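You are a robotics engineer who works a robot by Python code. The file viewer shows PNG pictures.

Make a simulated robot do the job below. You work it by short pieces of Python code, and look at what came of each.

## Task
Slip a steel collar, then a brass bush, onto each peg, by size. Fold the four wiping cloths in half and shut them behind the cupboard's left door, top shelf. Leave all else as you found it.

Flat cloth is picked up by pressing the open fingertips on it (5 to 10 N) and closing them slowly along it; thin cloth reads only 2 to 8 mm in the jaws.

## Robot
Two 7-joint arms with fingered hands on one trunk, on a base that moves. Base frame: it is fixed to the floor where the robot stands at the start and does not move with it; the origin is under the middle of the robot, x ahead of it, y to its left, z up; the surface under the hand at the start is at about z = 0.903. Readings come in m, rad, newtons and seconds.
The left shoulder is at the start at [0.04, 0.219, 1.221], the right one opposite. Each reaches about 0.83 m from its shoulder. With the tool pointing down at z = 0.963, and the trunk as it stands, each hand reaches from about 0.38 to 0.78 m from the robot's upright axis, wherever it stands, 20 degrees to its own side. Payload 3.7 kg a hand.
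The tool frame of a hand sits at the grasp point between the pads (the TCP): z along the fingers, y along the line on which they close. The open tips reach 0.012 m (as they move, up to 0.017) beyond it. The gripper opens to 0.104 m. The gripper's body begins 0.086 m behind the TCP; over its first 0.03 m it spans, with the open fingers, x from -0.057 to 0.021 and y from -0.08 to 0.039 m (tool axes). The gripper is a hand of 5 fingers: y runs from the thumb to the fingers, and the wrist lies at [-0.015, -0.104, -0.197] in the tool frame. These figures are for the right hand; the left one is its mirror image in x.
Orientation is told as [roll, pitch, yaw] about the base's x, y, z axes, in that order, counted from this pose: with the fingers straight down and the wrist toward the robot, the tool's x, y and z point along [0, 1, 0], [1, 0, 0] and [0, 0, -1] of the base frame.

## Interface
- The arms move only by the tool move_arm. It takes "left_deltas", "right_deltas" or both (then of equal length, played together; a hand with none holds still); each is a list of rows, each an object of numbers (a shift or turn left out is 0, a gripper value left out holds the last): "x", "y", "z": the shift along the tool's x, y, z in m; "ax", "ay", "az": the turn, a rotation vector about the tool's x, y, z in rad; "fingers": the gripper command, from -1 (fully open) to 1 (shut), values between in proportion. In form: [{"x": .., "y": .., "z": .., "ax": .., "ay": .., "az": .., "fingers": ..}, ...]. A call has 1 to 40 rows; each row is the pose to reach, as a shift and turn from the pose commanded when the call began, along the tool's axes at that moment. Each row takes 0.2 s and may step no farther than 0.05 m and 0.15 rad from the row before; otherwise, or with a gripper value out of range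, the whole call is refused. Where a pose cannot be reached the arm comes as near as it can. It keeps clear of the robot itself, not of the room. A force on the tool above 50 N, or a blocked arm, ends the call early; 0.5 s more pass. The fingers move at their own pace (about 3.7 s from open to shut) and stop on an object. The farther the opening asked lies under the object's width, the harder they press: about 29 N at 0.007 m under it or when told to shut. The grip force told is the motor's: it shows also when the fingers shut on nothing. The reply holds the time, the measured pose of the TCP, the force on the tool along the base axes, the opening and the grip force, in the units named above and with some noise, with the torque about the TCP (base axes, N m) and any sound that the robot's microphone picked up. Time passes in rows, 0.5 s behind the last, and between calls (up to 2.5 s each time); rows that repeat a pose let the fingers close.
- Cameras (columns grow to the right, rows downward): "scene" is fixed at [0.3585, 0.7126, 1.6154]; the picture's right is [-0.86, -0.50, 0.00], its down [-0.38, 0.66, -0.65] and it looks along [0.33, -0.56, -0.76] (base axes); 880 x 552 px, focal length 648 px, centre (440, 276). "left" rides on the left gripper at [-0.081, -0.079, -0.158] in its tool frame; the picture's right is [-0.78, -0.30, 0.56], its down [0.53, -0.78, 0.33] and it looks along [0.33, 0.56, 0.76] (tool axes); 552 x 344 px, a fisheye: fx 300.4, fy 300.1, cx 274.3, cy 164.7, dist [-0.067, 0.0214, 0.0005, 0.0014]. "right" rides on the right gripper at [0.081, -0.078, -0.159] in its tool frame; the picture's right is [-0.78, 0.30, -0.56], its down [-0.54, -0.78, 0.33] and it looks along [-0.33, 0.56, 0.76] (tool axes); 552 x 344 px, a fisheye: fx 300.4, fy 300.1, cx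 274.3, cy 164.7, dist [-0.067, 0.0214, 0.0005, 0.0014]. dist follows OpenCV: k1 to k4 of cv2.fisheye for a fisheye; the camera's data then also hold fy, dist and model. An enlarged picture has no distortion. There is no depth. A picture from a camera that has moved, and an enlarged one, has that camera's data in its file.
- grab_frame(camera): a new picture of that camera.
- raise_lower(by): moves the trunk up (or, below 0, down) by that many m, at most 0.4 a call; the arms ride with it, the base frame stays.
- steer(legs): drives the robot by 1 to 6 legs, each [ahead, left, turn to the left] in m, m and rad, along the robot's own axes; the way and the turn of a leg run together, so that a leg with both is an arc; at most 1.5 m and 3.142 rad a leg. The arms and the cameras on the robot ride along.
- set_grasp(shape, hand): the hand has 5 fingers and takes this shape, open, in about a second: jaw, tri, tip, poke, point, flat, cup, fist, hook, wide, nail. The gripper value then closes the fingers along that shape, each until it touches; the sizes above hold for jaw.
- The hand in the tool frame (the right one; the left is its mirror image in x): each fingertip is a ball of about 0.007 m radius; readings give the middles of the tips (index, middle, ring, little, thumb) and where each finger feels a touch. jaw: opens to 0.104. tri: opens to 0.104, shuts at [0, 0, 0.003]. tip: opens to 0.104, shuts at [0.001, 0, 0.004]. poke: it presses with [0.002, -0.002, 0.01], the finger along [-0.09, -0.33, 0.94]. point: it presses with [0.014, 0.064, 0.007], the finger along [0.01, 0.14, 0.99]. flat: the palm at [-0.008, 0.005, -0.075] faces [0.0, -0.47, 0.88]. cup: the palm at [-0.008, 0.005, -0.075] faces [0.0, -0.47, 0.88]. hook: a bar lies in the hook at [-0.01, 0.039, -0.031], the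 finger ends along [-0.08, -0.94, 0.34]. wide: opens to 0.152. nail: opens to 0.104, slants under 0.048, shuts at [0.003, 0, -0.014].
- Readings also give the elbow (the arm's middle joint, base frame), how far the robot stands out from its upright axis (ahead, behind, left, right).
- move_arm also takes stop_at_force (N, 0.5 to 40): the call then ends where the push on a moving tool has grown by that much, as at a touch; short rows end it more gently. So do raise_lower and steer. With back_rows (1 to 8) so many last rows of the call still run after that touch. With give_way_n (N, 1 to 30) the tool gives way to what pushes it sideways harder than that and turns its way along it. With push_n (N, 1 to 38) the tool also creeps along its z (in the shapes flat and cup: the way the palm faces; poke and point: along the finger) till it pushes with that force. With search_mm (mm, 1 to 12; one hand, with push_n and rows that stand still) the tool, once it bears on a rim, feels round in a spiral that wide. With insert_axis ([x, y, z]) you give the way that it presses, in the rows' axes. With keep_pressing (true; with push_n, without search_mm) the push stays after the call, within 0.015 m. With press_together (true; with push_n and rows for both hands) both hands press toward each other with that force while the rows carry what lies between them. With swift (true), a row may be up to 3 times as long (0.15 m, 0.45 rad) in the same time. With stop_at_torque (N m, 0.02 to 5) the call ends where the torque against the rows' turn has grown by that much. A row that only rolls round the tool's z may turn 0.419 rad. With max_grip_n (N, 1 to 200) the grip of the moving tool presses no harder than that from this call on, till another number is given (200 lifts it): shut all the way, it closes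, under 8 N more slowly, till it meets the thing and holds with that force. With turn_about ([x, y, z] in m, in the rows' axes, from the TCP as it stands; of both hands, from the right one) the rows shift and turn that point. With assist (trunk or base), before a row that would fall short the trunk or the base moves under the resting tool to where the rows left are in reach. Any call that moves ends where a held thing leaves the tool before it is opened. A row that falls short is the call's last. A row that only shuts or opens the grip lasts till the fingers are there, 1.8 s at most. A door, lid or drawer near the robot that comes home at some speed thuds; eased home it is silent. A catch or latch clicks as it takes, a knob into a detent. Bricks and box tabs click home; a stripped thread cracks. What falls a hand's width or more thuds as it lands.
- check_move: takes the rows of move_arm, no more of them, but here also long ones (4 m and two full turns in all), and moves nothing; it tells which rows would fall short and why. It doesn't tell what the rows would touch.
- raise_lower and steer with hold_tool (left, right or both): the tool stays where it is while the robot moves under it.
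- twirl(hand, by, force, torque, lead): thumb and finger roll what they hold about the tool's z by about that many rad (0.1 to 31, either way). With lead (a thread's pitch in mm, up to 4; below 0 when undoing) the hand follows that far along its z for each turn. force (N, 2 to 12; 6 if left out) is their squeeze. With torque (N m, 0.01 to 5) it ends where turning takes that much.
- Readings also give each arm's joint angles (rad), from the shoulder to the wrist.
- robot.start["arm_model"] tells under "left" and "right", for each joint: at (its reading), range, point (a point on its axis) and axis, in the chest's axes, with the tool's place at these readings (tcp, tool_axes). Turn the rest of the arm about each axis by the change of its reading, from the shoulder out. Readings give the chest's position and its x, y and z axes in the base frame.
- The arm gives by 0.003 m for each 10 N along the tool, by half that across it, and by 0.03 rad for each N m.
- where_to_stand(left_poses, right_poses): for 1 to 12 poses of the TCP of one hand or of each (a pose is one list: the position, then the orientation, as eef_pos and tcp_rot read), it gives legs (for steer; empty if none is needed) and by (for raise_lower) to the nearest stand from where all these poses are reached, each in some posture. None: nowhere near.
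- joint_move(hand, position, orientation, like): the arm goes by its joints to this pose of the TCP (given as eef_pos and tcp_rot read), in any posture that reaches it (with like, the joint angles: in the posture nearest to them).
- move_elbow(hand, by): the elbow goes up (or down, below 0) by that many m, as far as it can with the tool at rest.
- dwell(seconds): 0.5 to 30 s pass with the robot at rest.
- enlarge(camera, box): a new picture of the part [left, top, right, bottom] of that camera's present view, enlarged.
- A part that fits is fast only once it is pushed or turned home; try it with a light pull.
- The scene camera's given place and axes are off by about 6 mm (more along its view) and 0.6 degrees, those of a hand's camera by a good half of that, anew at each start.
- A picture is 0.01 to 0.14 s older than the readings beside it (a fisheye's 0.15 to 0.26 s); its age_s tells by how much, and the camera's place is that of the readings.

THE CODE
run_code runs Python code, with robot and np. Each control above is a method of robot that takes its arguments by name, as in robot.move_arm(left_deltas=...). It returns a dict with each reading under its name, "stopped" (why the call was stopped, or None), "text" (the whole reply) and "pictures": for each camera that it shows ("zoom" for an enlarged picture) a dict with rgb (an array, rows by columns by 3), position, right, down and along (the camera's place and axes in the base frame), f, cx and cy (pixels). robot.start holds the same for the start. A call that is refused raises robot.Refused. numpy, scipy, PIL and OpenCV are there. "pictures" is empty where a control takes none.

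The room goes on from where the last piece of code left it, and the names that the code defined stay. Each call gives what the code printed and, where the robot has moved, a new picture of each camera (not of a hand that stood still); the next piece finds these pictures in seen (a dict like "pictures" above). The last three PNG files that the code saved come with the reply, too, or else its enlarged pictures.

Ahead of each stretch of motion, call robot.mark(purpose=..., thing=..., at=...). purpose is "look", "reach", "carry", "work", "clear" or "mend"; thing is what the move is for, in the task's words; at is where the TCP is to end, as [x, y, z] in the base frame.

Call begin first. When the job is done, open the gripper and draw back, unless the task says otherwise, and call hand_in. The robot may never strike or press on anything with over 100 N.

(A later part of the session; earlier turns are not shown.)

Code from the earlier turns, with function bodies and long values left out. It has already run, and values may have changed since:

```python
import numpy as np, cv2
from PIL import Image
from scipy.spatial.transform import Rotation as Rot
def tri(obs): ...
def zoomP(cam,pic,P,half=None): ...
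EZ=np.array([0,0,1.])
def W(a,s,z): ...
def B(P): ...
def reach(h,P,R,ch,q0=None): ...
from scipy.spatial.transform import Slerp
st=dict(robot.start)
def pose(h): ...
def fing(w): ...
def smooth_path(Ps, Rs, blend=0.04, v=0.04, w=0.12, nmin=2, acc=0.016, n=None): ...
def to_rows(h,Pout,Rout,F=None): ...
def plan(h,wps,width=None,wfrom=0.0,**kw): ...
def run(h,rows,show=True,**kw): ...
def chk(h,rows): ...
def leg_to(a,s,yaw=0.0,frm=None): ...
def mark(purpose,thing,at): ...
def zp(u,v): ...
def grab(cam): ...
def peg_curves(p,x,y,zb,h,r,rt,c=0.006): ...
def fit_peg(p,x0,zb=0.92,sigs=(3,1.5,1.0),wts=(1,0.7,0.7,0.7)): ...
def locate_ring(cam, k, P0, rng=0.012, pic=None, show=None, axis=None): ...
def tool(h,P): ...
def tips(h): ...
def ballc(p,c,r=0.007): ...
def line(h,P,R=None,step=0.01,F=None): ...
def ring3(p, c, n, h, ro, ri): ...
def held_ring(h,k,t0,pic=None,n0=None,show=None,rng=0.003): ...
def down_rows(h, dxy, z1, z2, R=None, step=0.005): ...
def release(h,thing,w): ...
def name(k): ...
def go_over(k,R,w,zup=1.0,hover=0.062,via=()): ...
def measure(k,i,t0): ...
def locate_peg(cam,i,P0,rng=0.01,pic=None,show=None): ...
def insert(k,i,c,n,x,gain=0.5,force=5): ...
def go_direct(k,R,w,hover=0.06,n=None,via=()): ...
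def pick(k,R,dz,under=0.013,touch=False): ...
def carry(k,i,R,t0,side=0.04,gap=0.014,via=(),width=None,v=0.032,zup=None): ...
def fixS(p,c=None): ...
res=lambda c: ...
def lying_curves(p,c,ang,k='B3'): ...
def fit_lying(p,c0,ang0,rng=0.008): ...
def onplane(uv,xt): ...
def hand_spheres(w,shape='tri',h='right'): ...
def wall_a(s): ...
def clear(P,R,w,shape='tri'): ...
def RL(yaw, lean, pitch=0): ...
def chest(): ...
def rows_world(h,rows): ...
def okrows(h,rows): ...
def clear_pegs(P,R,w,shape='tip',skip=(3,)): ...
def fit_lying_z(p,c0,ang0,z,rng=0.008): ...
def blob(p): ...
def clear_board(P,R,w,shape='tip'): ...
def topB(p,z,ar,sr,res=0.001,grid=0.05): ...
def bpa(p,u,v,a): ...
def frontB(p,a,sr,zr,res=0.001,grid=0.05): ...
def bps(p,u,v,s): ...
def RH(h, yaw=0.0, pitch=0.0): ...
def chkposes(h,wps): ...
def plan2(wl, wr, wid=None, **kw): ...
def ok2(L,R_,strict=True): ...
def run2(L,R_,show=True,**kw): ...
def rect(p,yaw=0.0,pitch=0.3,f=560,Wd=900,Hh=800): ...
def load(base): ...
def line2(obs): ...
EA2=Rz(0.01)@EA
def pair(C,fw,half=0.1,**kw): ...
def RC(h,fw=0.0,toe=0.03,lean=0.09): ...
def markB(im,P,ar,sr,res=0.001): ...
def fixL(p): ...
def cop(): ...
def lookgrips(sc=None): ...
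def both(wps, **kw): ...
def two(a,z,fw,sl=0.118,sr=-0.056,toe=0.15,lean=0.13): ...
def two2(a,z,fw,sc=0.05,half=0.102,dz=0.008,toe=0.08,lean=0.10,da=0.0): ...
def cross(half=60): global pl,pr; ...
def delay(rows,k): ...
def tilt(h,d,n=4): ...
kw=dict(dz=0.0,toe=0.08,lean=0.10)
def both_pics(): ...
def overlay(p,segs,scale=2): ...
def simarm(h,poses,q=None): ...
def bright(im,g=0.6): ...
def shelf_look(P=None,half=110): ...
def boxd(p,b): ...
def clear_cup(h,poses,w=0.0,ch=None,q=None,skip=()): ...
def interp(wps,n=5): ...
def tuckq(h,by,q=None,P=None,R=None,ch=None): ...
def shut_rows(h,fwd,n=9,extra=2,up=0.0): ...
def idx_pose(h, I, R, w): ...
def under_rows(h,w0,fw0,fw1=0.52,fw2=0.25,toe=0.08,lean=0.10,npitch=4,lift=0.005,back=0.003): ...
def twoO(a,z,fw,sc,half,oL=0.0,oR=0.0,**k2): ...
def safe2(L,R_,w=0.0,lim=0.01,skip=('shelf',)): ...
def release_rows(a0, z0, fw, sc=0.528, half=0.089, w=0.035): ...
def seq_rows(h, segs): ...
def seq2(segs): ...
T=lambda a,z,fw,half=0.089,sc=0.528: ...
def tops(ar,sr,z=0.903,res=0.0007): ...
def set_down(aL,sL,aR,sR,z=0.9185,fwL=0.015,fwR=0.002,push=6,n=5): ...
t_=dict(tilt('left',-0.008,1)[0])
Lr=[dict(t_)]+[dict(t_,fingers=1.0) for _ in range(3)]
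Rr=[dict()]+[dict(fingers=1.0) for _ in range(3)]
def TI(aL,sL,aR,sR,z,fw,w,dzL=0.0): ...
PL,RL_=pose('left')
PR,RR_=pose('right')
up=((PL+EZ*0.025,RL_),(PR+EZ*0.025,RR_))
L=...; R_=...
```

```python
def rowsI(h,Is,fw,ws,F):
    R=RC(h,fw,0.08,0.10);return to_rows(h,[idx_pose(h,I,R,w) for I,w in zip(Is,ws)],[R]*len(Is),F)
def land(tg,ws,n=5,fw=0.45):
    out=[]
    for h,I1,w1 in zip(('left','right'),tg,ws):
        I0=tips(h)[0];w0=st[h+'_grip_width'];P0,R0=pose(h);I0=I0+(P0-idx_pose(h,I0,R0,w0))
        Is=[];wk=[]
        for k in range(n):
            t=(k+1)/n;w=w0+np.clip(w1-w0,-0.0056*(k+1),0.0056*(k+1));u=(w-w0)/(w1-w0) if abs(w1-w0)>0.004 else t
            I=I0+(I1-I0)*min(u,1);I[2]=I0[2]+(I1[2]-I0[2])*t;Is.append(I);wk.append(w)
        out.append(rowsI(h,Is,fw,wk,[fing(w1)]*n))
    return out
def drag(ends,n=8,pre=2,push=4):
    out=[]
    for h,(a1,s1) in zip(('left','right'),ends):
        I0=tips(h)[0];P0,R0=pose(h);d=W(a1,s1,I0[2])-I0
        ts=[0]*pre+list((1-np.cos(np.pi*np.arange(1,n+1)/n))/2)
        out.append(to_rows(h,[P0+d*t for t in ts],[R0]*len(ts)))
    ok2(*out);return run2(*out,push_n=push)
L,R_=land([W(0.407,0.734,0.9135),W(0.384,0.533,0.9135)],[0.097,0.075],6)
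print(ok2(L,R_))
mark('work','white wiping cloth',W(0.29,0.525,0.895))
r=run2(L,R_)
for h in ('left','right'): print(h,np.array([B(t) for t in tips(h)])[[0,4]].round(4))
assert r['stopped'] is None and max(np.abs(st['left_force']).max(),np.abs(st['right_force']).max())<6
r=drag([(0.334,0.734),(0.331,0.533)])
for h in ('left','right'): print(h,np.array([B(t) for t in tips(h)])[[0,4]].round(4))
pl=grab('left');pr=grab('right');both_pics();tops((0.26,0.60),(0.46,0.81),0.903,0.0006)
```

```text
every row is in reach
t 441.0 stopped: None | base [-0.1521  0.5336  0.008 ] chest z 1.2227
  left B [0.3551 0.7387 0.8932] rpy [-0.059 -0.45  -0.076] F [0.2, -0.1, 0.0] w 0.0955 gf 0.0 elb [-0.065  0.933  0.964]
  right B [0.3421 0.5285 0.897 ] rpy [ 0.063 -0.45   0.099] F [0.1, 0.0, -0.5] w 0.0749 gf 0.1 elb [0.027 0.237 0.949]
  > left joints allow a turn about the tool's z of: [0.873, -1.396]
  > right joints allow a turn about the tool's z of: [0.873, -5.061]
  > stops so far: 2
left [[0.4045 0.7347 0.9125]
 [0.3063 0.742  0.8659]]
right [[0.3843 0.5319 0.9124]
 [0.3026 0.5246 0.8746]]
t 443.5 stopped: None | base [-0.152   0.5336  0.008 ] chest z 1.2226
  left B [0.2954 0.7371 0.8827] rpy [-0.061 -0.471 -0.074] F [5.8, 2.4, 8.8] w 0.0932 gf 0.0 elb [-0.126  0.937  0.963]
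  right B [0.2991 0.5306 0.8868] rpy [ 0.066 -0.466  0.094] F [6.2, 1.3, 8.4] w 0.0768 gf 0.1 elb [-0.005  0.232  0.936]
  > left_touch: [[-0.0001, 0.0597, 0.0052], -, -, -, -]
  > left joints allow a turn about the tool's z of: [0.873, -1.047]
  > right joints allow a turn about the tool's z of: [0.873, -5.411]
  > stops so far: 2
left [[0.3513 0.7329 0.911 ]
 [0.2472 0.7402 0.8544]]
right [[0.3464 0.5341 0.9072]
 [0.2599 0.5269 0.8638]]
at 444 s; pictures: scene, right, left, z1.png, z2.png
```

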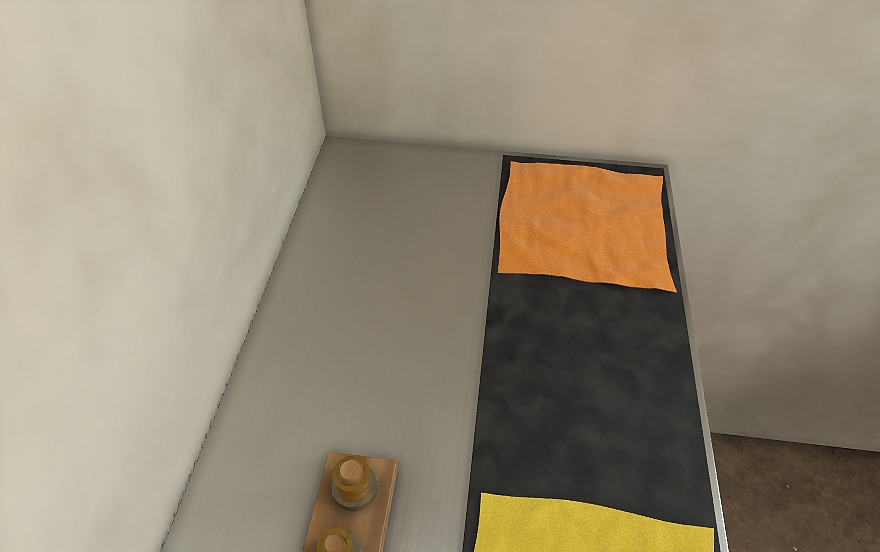

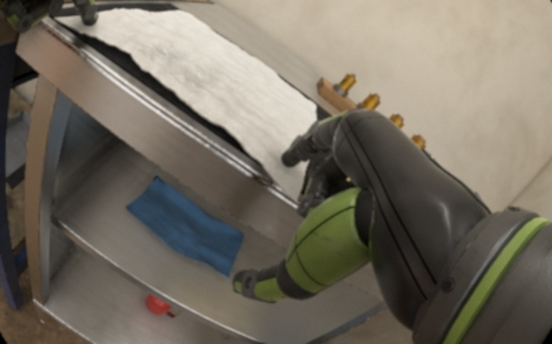

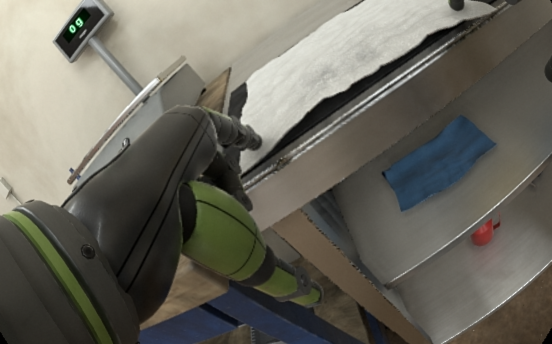

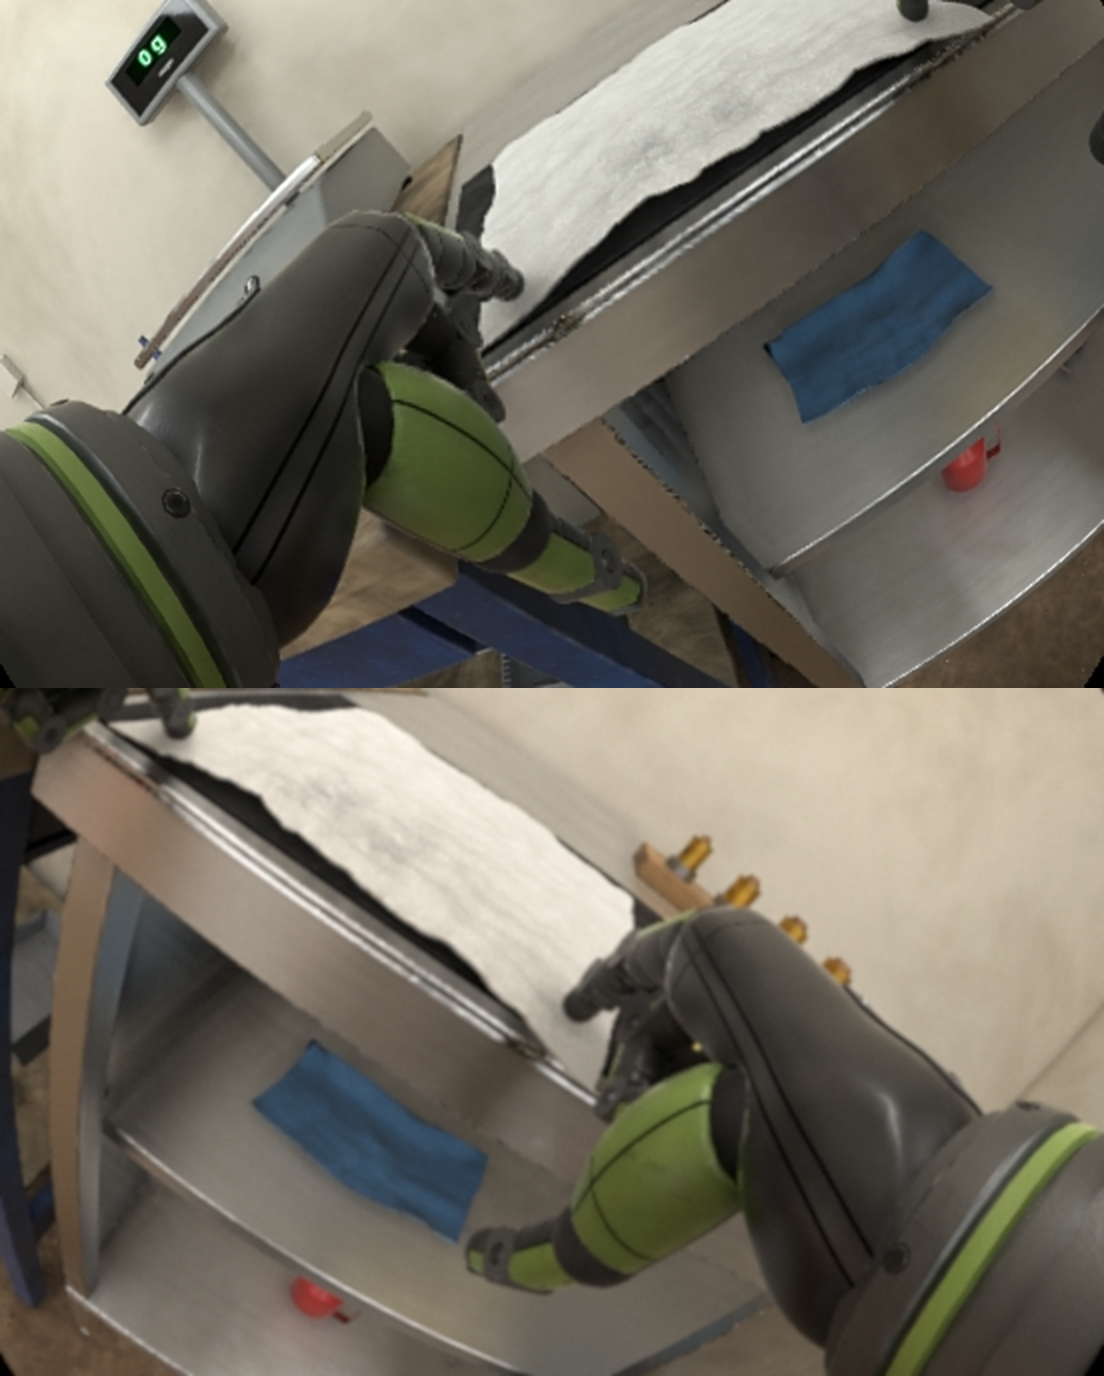

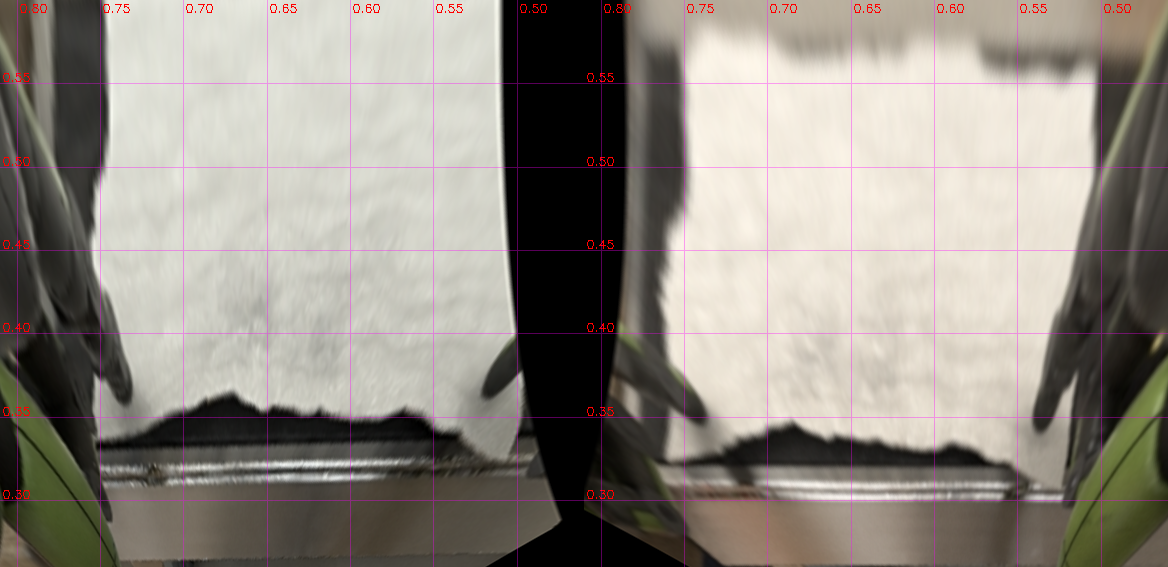

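```python
out=[]
for h,d in (('left',0.021),('right',0.021)):
    P0,R0=pose(h);ts=(1-np.cos(np.pi*np.arange(1,6)/5))/2
    out.append(to_rows(h,[P0-EA2*d*t+EZ*0.0015 for t in ts],[R0]*5))
print(ok2(*out));r=run2(*out)
for h in ('left','right'): print(h,np.array([B(t) for t in tips(h)])[[0,4]].round(4))
pl=grab('left');pr=grab('right');both_pics();tops((0.26,0.60),(0.46,0.81),0.903,0.0006)
Image.fromarray(np.hstack([zoomP('left',pl,W(0.325,0.735,0.9),55)['rgb'],zoomP('right',pr,W(0.32,0.535,0.9),55)['rgb']])).save('z3.png')
```

```text
every row is in reach
t 445.9 stopped: None | base [-0.1522  0.5336  0.008 ] chest z 1.2226
  left B [0.2681 0.7361 0.8847] rpy [-0.064 -0.477 -0.072] F [-4.8, -1.5, 8.1] w 0.0955 gf 0.0 elb [-0.15   0.938  0.966]
  right B [0.2737 0.5307 0.8843] rpy [ 0.063 -0.45   0.099] F [-4.4, -1.9, 0.1] w 0.0725 gf 0.2 elb [-0.019  0.23   0.932]
  > left_touch: [[-0.0023, 0.0562, 0.0081], -, -, -, -]
  > left joints allow a turn about the tool's z of: [1.047, -1.047]
  > right joints allow a turn about the tool's z of: [0.873, -5.585]
  > stops so far: 2
left [[0.3142 0.7327 0.9031]
 [0.22   0.7391 0.8561]]
right [[0.3122 0.5352 0.8985]
 [0.2333 0.5272 0.8619]]
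at 446 s; pictures: scene, right, left, z1.png, z2.png, z3.png
```

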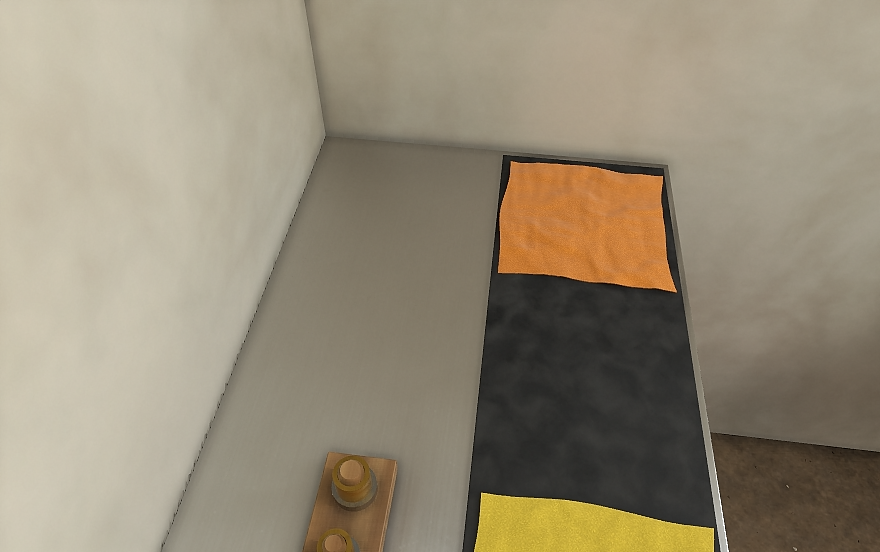

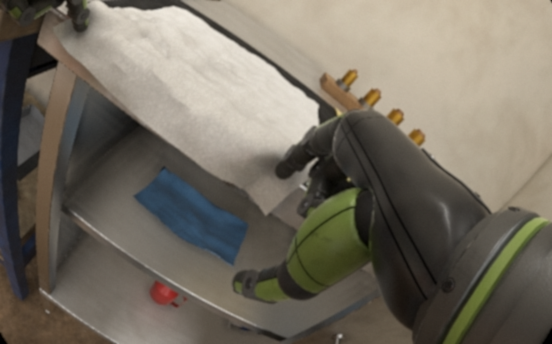

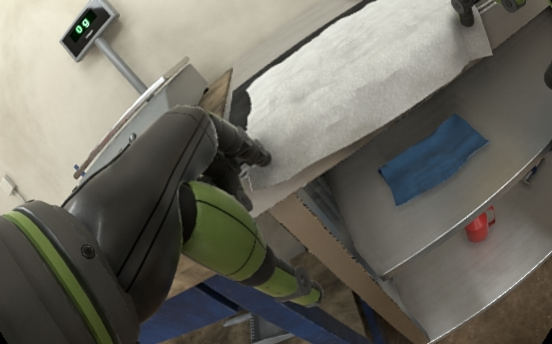

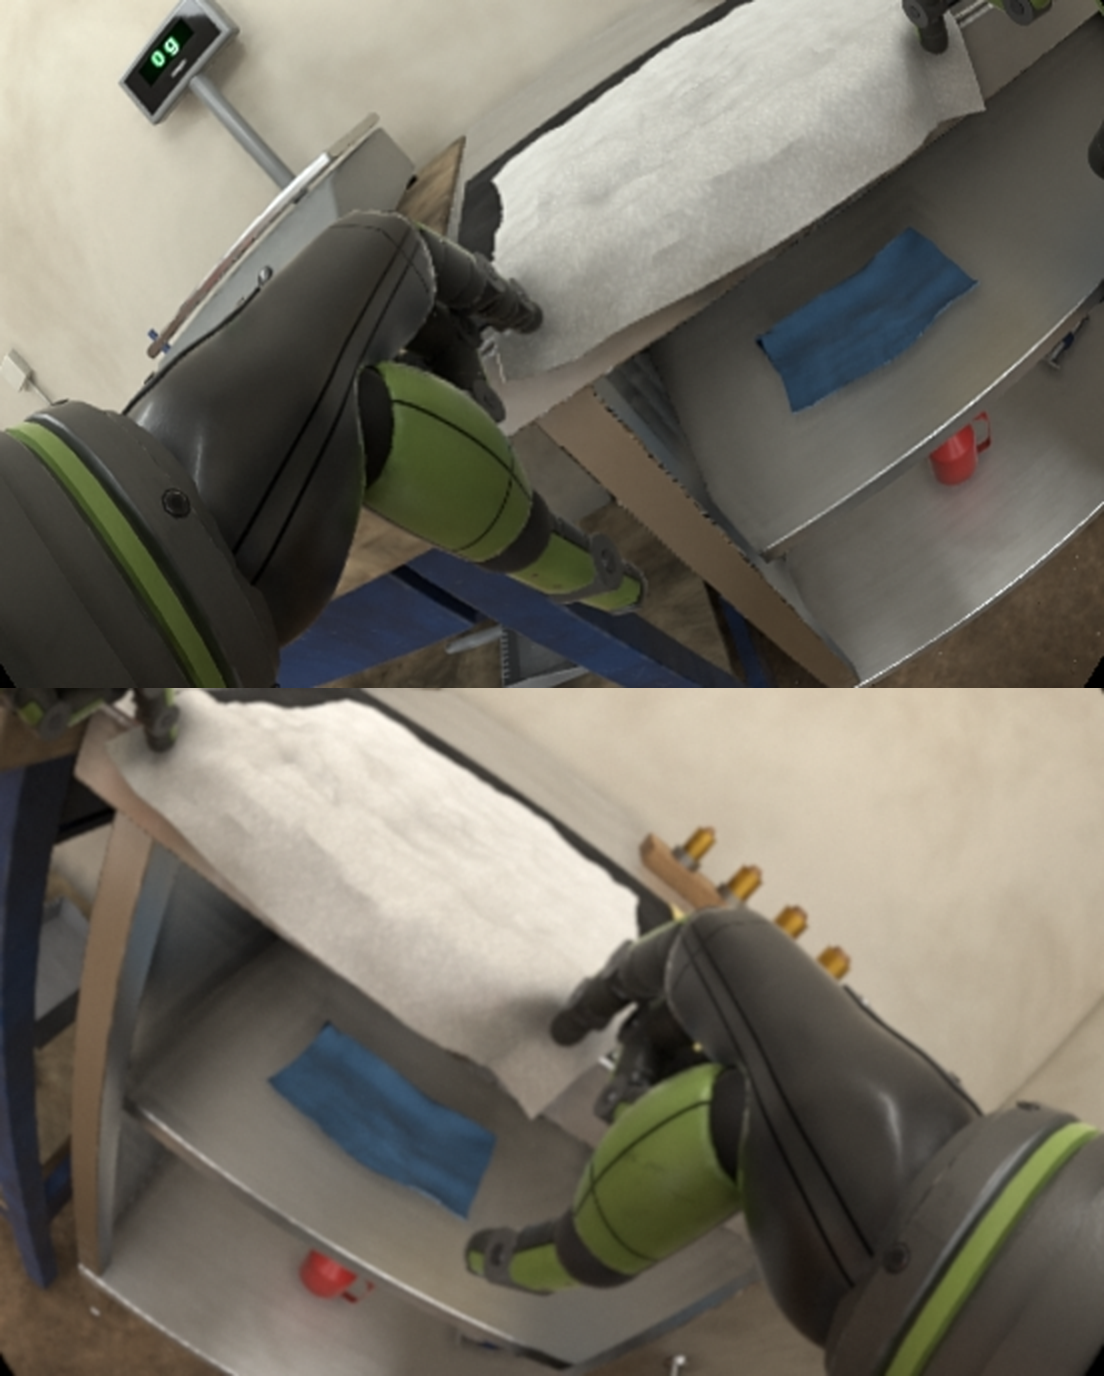

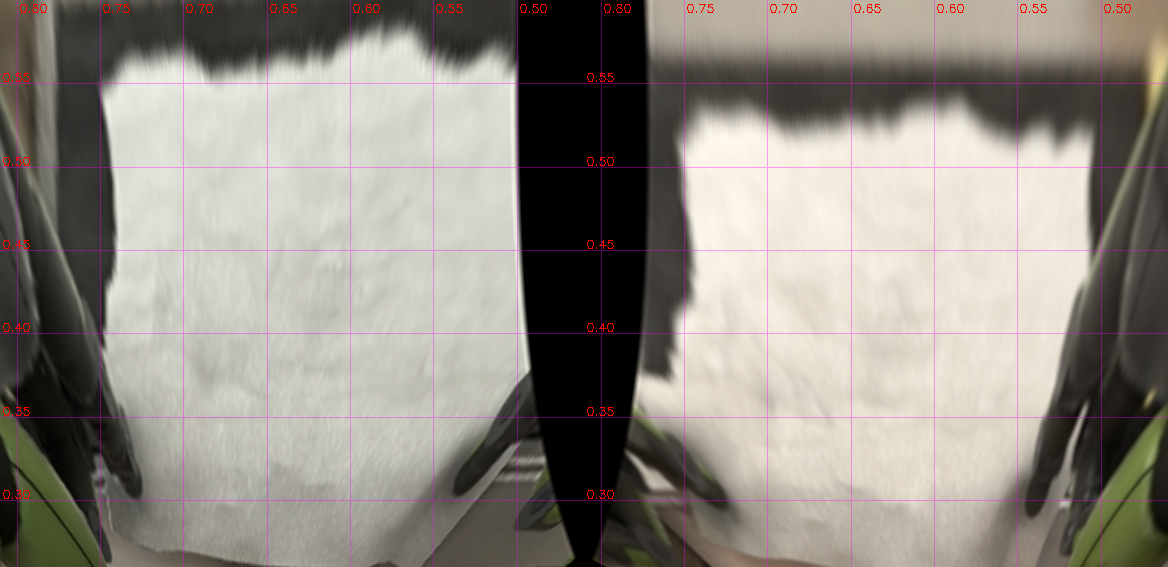

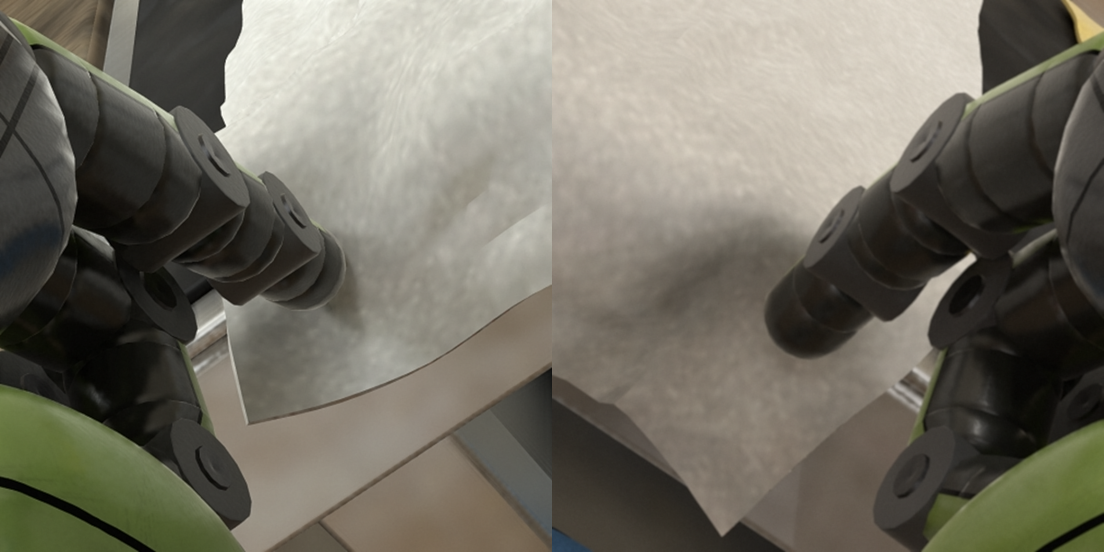

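```python
PL,RL_=pose('left');PR,RR_=pose('right')
w1=((PL+W(0.004,0,0.016),RC('left',0.6,0.08,0.10)),(PR+W(0.003,0,0.018),RC('right',0.6,0.08,0.10)))
w2=((W(0.297,0.733,0.897),RC('left',1.1,0.08,0.10)),(W(0.293,0.536,0.888),RC('right',1.1,0.08,0.10)))
L,R_=seq2([([w1,w2],dict(v=0.015,acc=0.008,blend=0.008,w=0.12),None)])
print(len(L),ok2(L,R_))
for h,rows,w in (('left',L,0.095),('right',R_,0.073)):
    e,q,b=clear_cup(h,rows_world(h,rows),w);print(h,e,b)
    S=hand_spheres(w,'tip',h);print([ (B(P+R@S[0,:3])[[0,2]].round(3).tolist(),B(P+R@S[4,:3])[[0,2]].round(3).tolist()) for P,R in rows_world(h,rows)])
mark('reach','white wiping cloth',w2[1][0])
r=run2(L,R_)
for h in ('left','right'): print(h,np.array([B(t) for t in tips(h)])[[0,4]].round(4))
pl=grab('left');pr=grab('right');both_pics()
Image.fromarray(np.vstack([np.hstack([zoomP('left',pl,W(0.31,0.735,0.885),65)['rgb'],zoomP('right',pr,W(0.31,0.535,0.885),65)['rgb']]),np.hstack([zoomP('right',pr,W(0.31,0.735,0.885),55)['rgb'],zoomP('left',pl,W(0.31,0.535,0.885),55)['rgb']])])).save('z3.png')
```

```text
8 every row is in reach
left 0.0002 {'top': (np.float64(0.005), 'hand0', [0.269, 0.736, 0.888]), 'wood': (np.float64(0.045), 'hand4', [0.297, 0.733, 0.897])}
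[([0.318, 0.911], [0.222, 0.859]), ([0.319, 0.923], [0.226, 0.864]), ([0.32, 0.931], [0.235, 0.863]), ([0.322, 0.935], [0.244, 0.858]), ([0.324, 0.938], [0.254, 0.854]), ([0.324, 0.941], [0.264, 0.85]), ([0.325, 0.943], [0.272, 0.847]), ([0.325, 0.944], [0.275, 0.846])]
right 0.0002 {'top': (np.float64(0.004), 'hand0', [0.274, 0.531, 0.888]), 'rail': (np.float64(0.046), 'hand0', [0.274, 0.531, 0.888])}
[([0.314, 0.904], [0.236, 0.864]), ([0.314, 0.917], [0.24, 0.871]), ([0.315, 0.924], [0.246, 0.871]), ([0.316, 0.925], [0.253, 0.864]), ([0.316, 0.925], [0.26, 0.858]), ([0.316, 0.925], [0.268, 0.852]), ([0.316, 0.925], [0.274, 0.848]), ([0.316, 0.925], [0.276, 0.847])]
t 448.4 stopped: None | base [-0.1521  0.5336  0.008 ] chest z 1.223
  left B [0.3012 0.7327 0.8896] rpy [ 0.051 -1.065 -0.164] F [0.2, -0.3, -0.3] w 0.0928 gf 0.0 elb [-0.211  0.765  0.921]
  right B [0.2946 0.5357 0.8868] rpy [-0.058 -1.087  0.186] F [-0.3, -0.3, -1.4] w 0.0733 gf 0.0 elb [-0.047  0.226  0.926]
  > left joints allow a turn about the tool's z of: [1.396, -0.175]
  > right joints allow a turn about the tool's z of: [1.222, -3.491]
  > stops so far: 2
left [[0.3301 0.7276 0.9366]
 [0.2774 0.7365 0.8391]]
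right [[0.3183 0.5397 0.9249]
 [0.2757 0.5324 0.8447]]
at 448 s; pictures: scene, right, left, z1.png, z3.png
```

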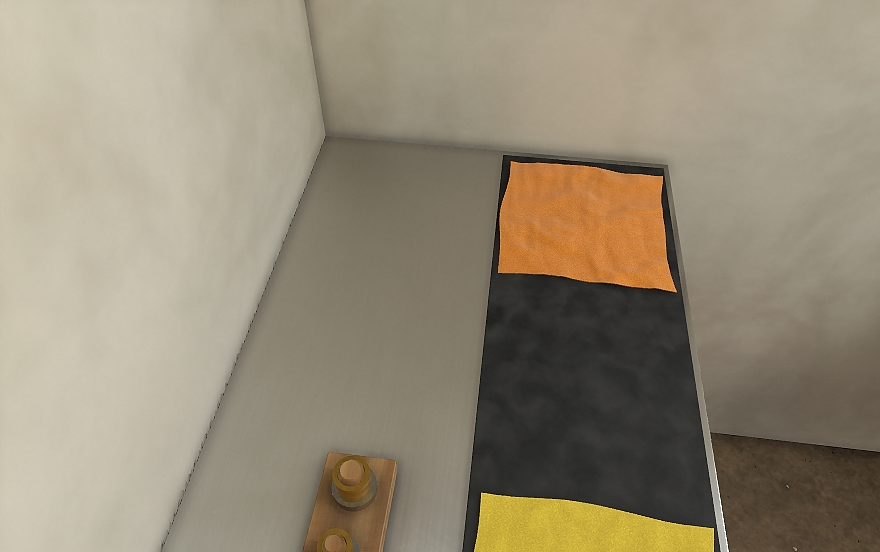

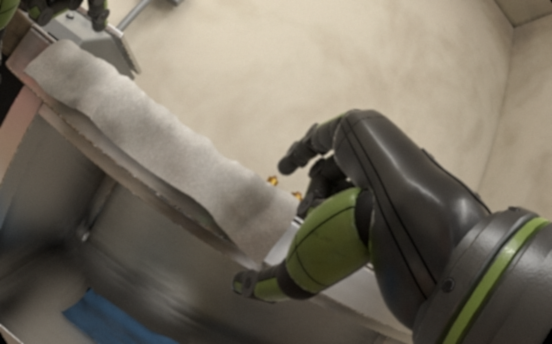

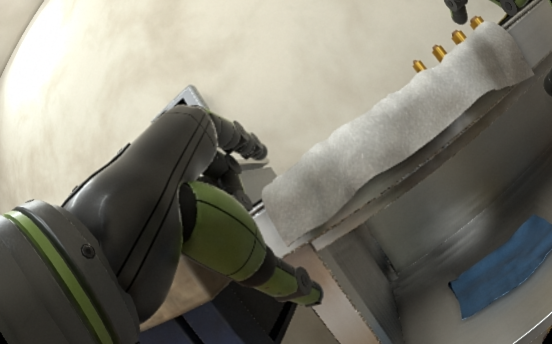

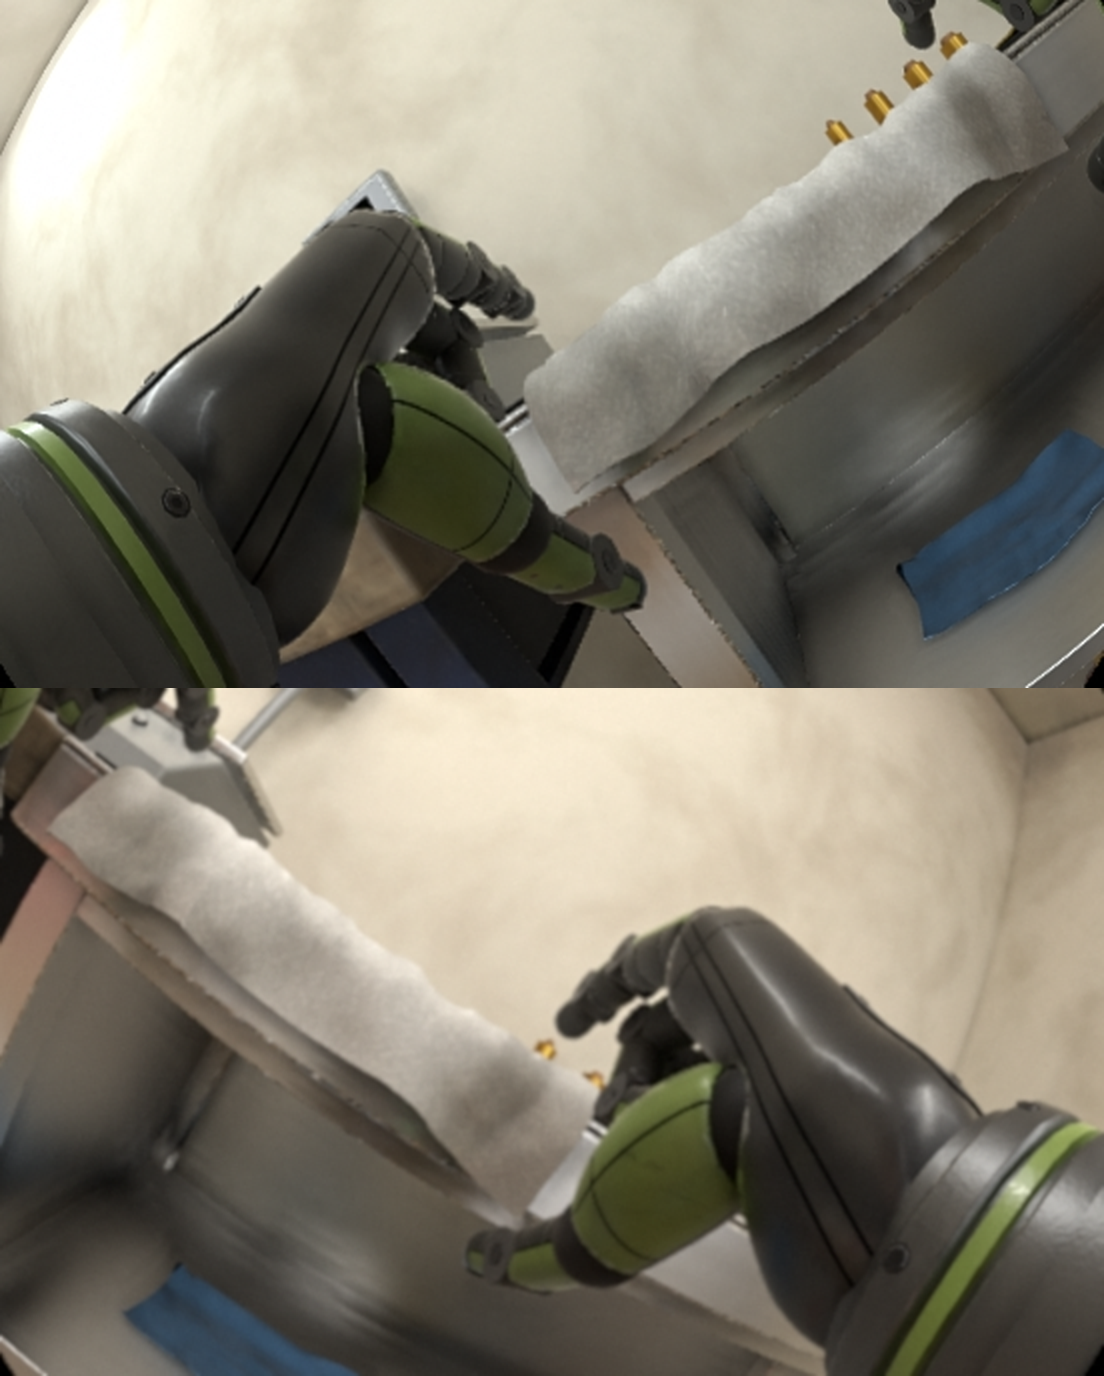

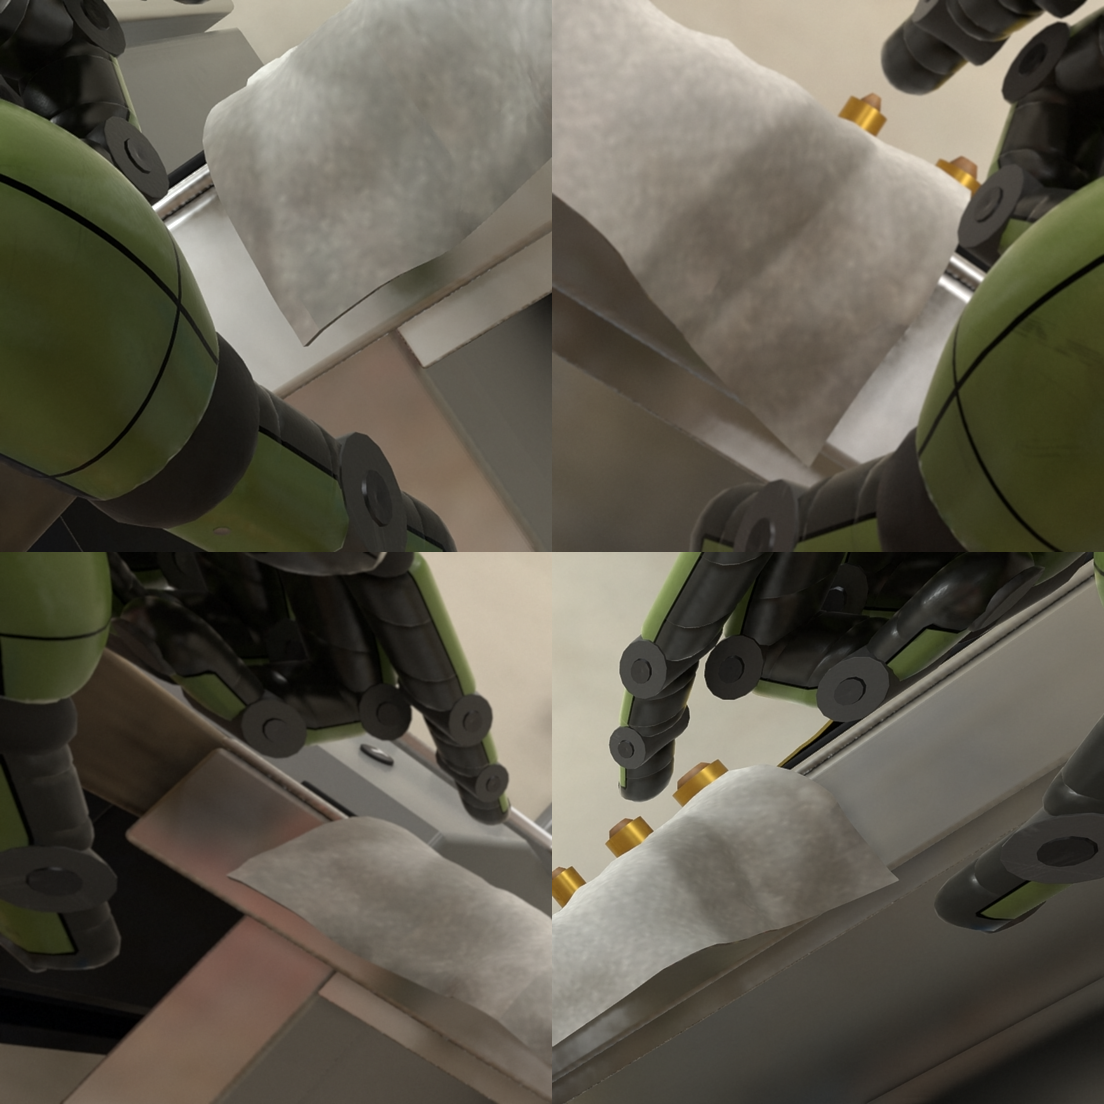

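```python
fl=fixL(pl)
print('left corner',[B(bpa(fl,288,246,a)).round(3) for a in (0.29,0.30,0.31)],'| from right',[B(bpa(pr,25,70,a)).round(3) for a in (0.29,0.30,0.31)]);X,e=tri([(fl,288,246),(pr,25,70)]);print(B(X),e)
print('right corner',[B(bpa(pr,258,270,a)).round(3) for a in (0.29,0.30,0.31)],'| from left',[B(bpa(fl,533,74,a)).round(3) for a in (0.29,0.30,0.31)]);X,e=tri([(fl,533,74),(pr,258,270)]);print(B(X),e)
print('face lower edge',B(bpa(fl,300,247,0.322)),B(bpa(pr,265,266,0.318)))
# face corner at the left end of the worktop, both cams
for u,v in [(300,236),(315,226),(335,211),(355,190)]: print('L edge',B(bpa(fl,u,v,0.30)).round(3))
for u,v in [(245,255),(230,238),(215,222),(195,202)]: print('R edge',B(bpa(pr,u,v,0.297)).round(3))
```

```text
left corner [array([0.29 , 0.735, 0.871]), array([0.3  , 0.738, 0.869]), array([0.31 , 0.742, 0.868])] | from right [array([0.29 , 0.744, 0.87 ]), array([0.3  , 0.753, 0.869]), array([0.31 , 0.761, 0.868])]
[0.2706 0.728  0.8726] [0.0009372968697275623, 0.0009372968697274914]
right corner [array([0.29 , 0.525, 0.853]), array([0.3  , 0.522, 0.851]), array([0.31 , 0.518, 0.85 ])] | from left [array([0.29 , 0.529, 0.866]), array([0.3  , 0.521, 0.865]), array([0.31 , 0.512, 0.863])]
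[0.2928 0.5252 0.8594] [0.006422399238398835, 0.006422399238399009]
face lower edge [0.322  0.7392 0.8609] [0.318  0.5123 0.8534]
L edge [0.3   0.728 0.871]
L edge [0.3   0.716 0.871]
L edge [0.3   0.7   0.873]
L edge [0.3   0.682 0.877]
R edge [0.297 0.536 0.857]
R edge [0.297 0.551 0.861]
R edge [0.297 0.565 0.865]
R edge [0.297 0.583 0.869]
at 448 s; pictures: none, as the robot has not moved
```

```python
def th_pose(h,Tp,R,w): return Tp-R@np.array([0,-0.0075-w/2,0.003])
def scoop(h,s1,a_in,a_end,z_low,z_edge,n,start,fw=1.1,zi=0.919,nin=3):
    T0=B(tips(h)[4]);w0=st[h+'_grip_width'];P0,R0=pose(h);R1=RC(h,fw,0.08,0.10);Ps=[];Rs=[];F=[]
    zend=zi-0.015*np.sin(fw)
    for k in range(n):
        w=max(0,w0-0.0056*max(0,k+1-start));D=w+0.015;t=min(1,(k+1)/nin);t=t*t*(3-2*t)
        z=max(T0[2]+(z_low-T0[2])*t,zi-np.sin(fw)*D) if k>=nin-1 else T0[2]+(z_low-T0[2])*t
        u=np.clip((z-z_edge-0.012)/(zend-z_edge-0.012),0,1)
        a=T0[0]+(a_in-T0[0])*t+(a_end-a_in)*u
        R=Slerp([0,1],Rot.from_matrix([R0,R1]))([t]).as_matrix()[0]
        Ps.append(th_pose(h,W(a,T0[1]+(s1-T0[1])*t,z),R,w));Rs.append(R);F.append(1.0 if k>=start else None)
    return to_rows(h,Ps,Rs,F)
L=scoop('left',0.723,0.310,0.302,0.846,0.87,19,0);R_=scoop('right',0.542,0.306,0.294,0.841,0.858,19,3)
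print(ok2(L,R_))
mark('reach','white wiping cloth',rows_world('right',R_)[-1][0])
r=run2(L,R_,max_grip_n=12)
for h in ('left','right'): print(h,np.array([B(t) for t in tips(h)])[[0,4]].round(4),np.array(st[h+'_fingertips'])[[0,4]])
cross(45);both_pics()
```

```text
every row is in reach
t 452.7 stopped: None | base [-0.1521  0.5336  0.008 ] chest z 1.2227
  left B [0.303  0.7226 0.9138] rpy [ 0.049 -1.098 -0.161] F [0.3, -0.1, -0.2] w 0.0 gf 12.1 elb [-0.211  0.763  0.92 ]
  right B [0.2951 0.5424 0.9132] rpy [-0.062 -1.094  0.192] F [-0.1, -0.4, -1.2] w 0.0 gf 11.7 elb [-0.042  0.229  0.926]
  > left joints allow a turn about the tool's z of: [1.222, -0.175]
  > right joints allow a turn about the tool's z of: [1.222, -3.665]
  > stops so far: 2
left [[0.308  0.7182 0.9152]
 [0.3016 0.7233 0.9032]] [[-0.0038  0.0038  0.0042]
 [ 0.0003 -0.0101  0.0035]]
right [[0.2997 0.5456 0.9151]
 [0.2948 0.5418 0.903 ]] [[ 0.0024  0.0041  0.0036]
 [-0.0003 -0.0092  0.0044]]
at 453 s; pictures: scene, right, left, z3.png, z1.png
```

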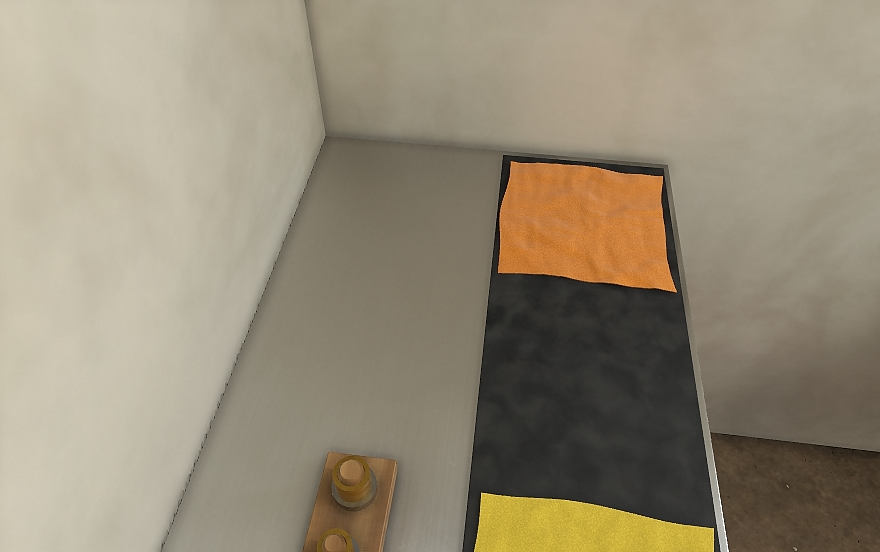

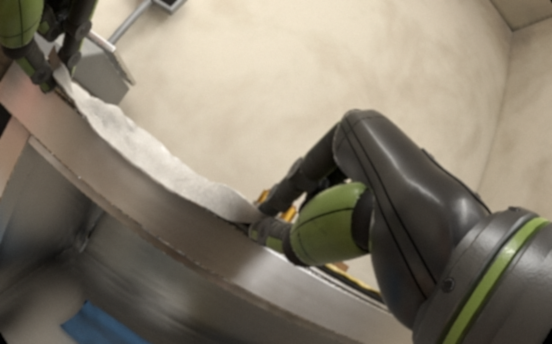

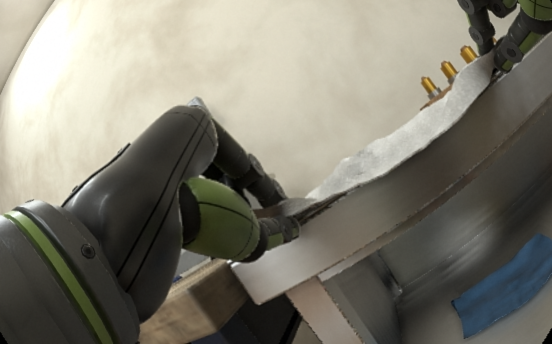

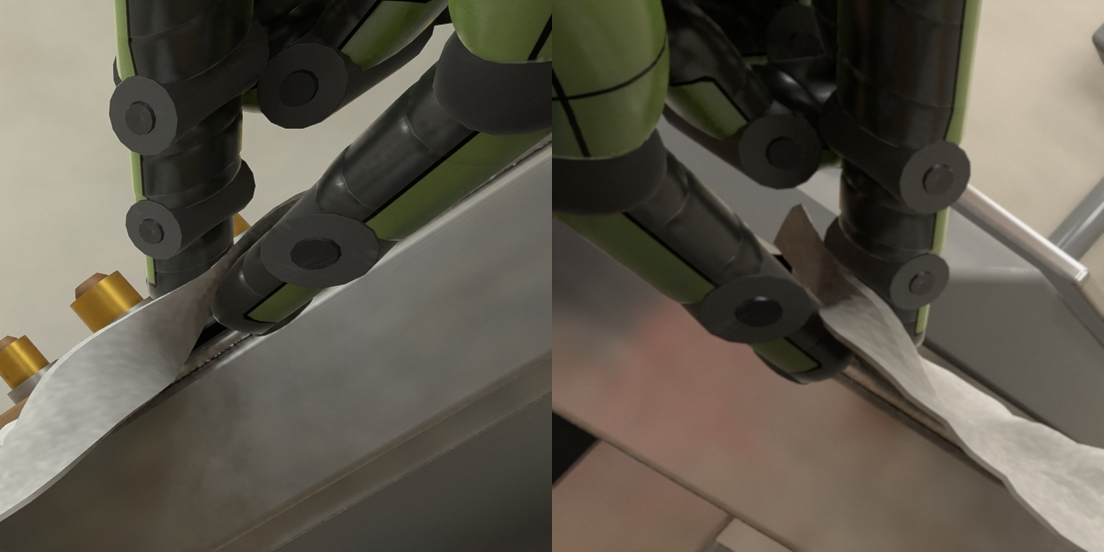

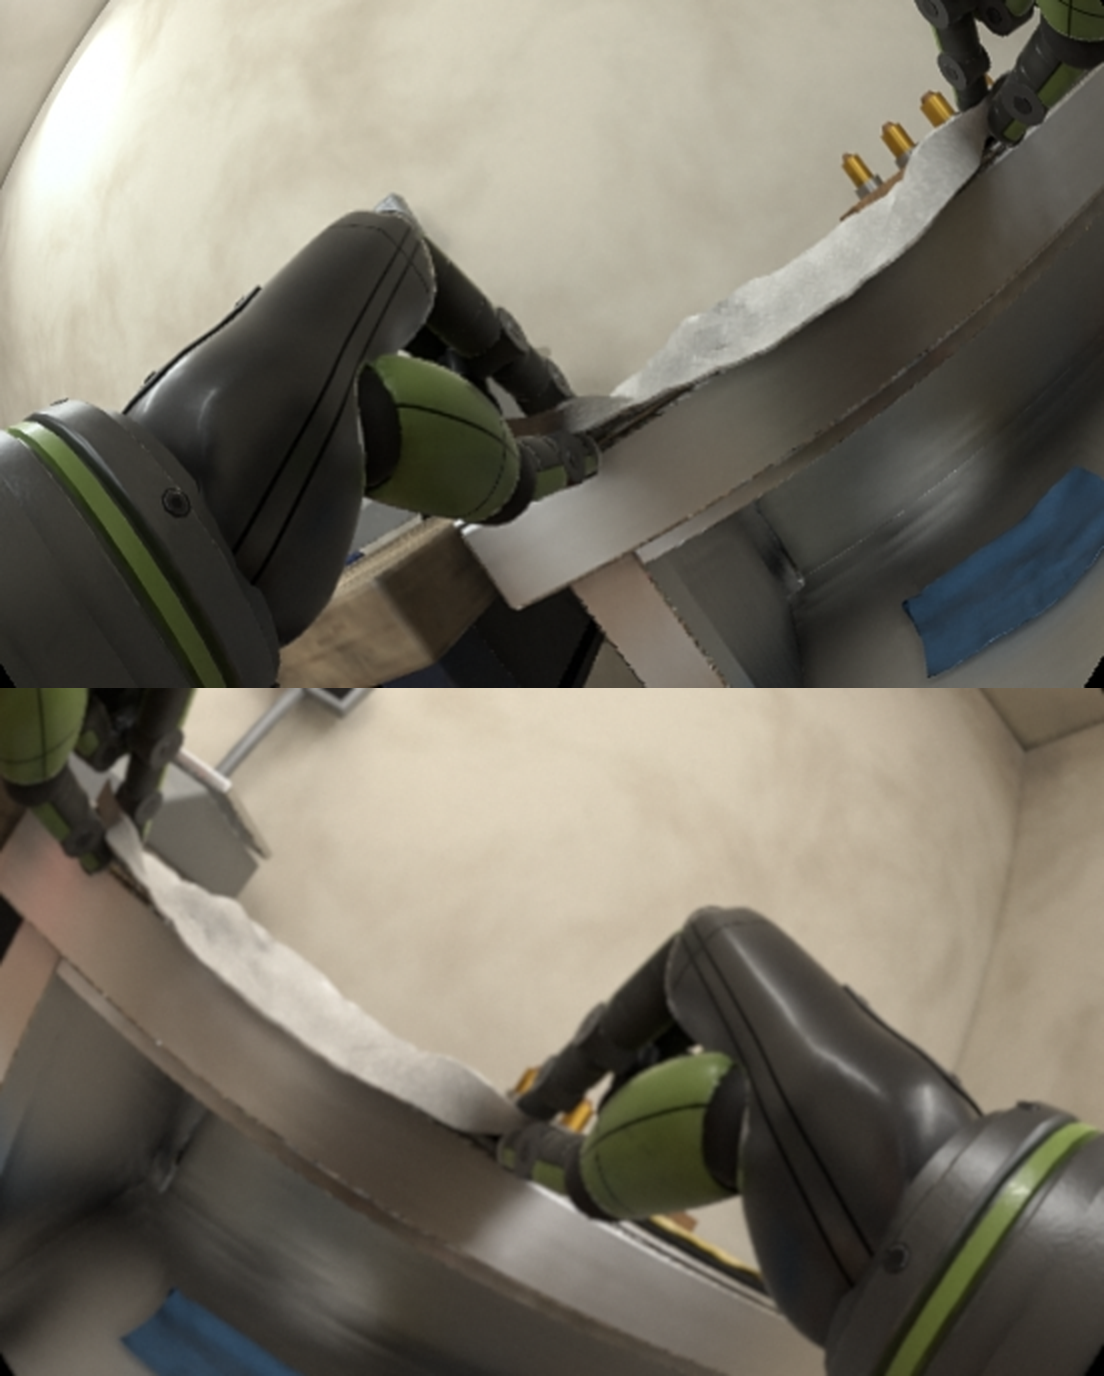

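```python
def chk2(L,R_):
    t=robot.check_move(left_deltas=L,right_deltas=R_)['text'];return [l[:170] for l in t.split('\n') if 'fingertips' not in l]
TW=lambda a,z,fw,half=0.096,sc=0.632,da=0.004: two2(a,z,fw,sc=sc,half=half,da=da,**kw)
for pth in ([(0.298,0.95,0.6),(0.285,1.0,0.2),(0.275,1.03,0.1)],[(0.29,0.945,0.6),(0.27,0.98,0.25),(0.26,1.01,0.1)],[(0.285,0.935,0.7),(0.255,0.955,0.4),(0.245,0.99,0.1)]):
    L,R_=seq2([([TW(*p) for p in pth],dict(v=0.02,acc=0.008,blend=0.02,w=0.11),None)]);print(len(L),chk2(L,R_))
```

```text
13 ['every row is in reach']
12 ['every row is in reach']
12 ['every row is in reach']
at 453 s; pictures: scene
```

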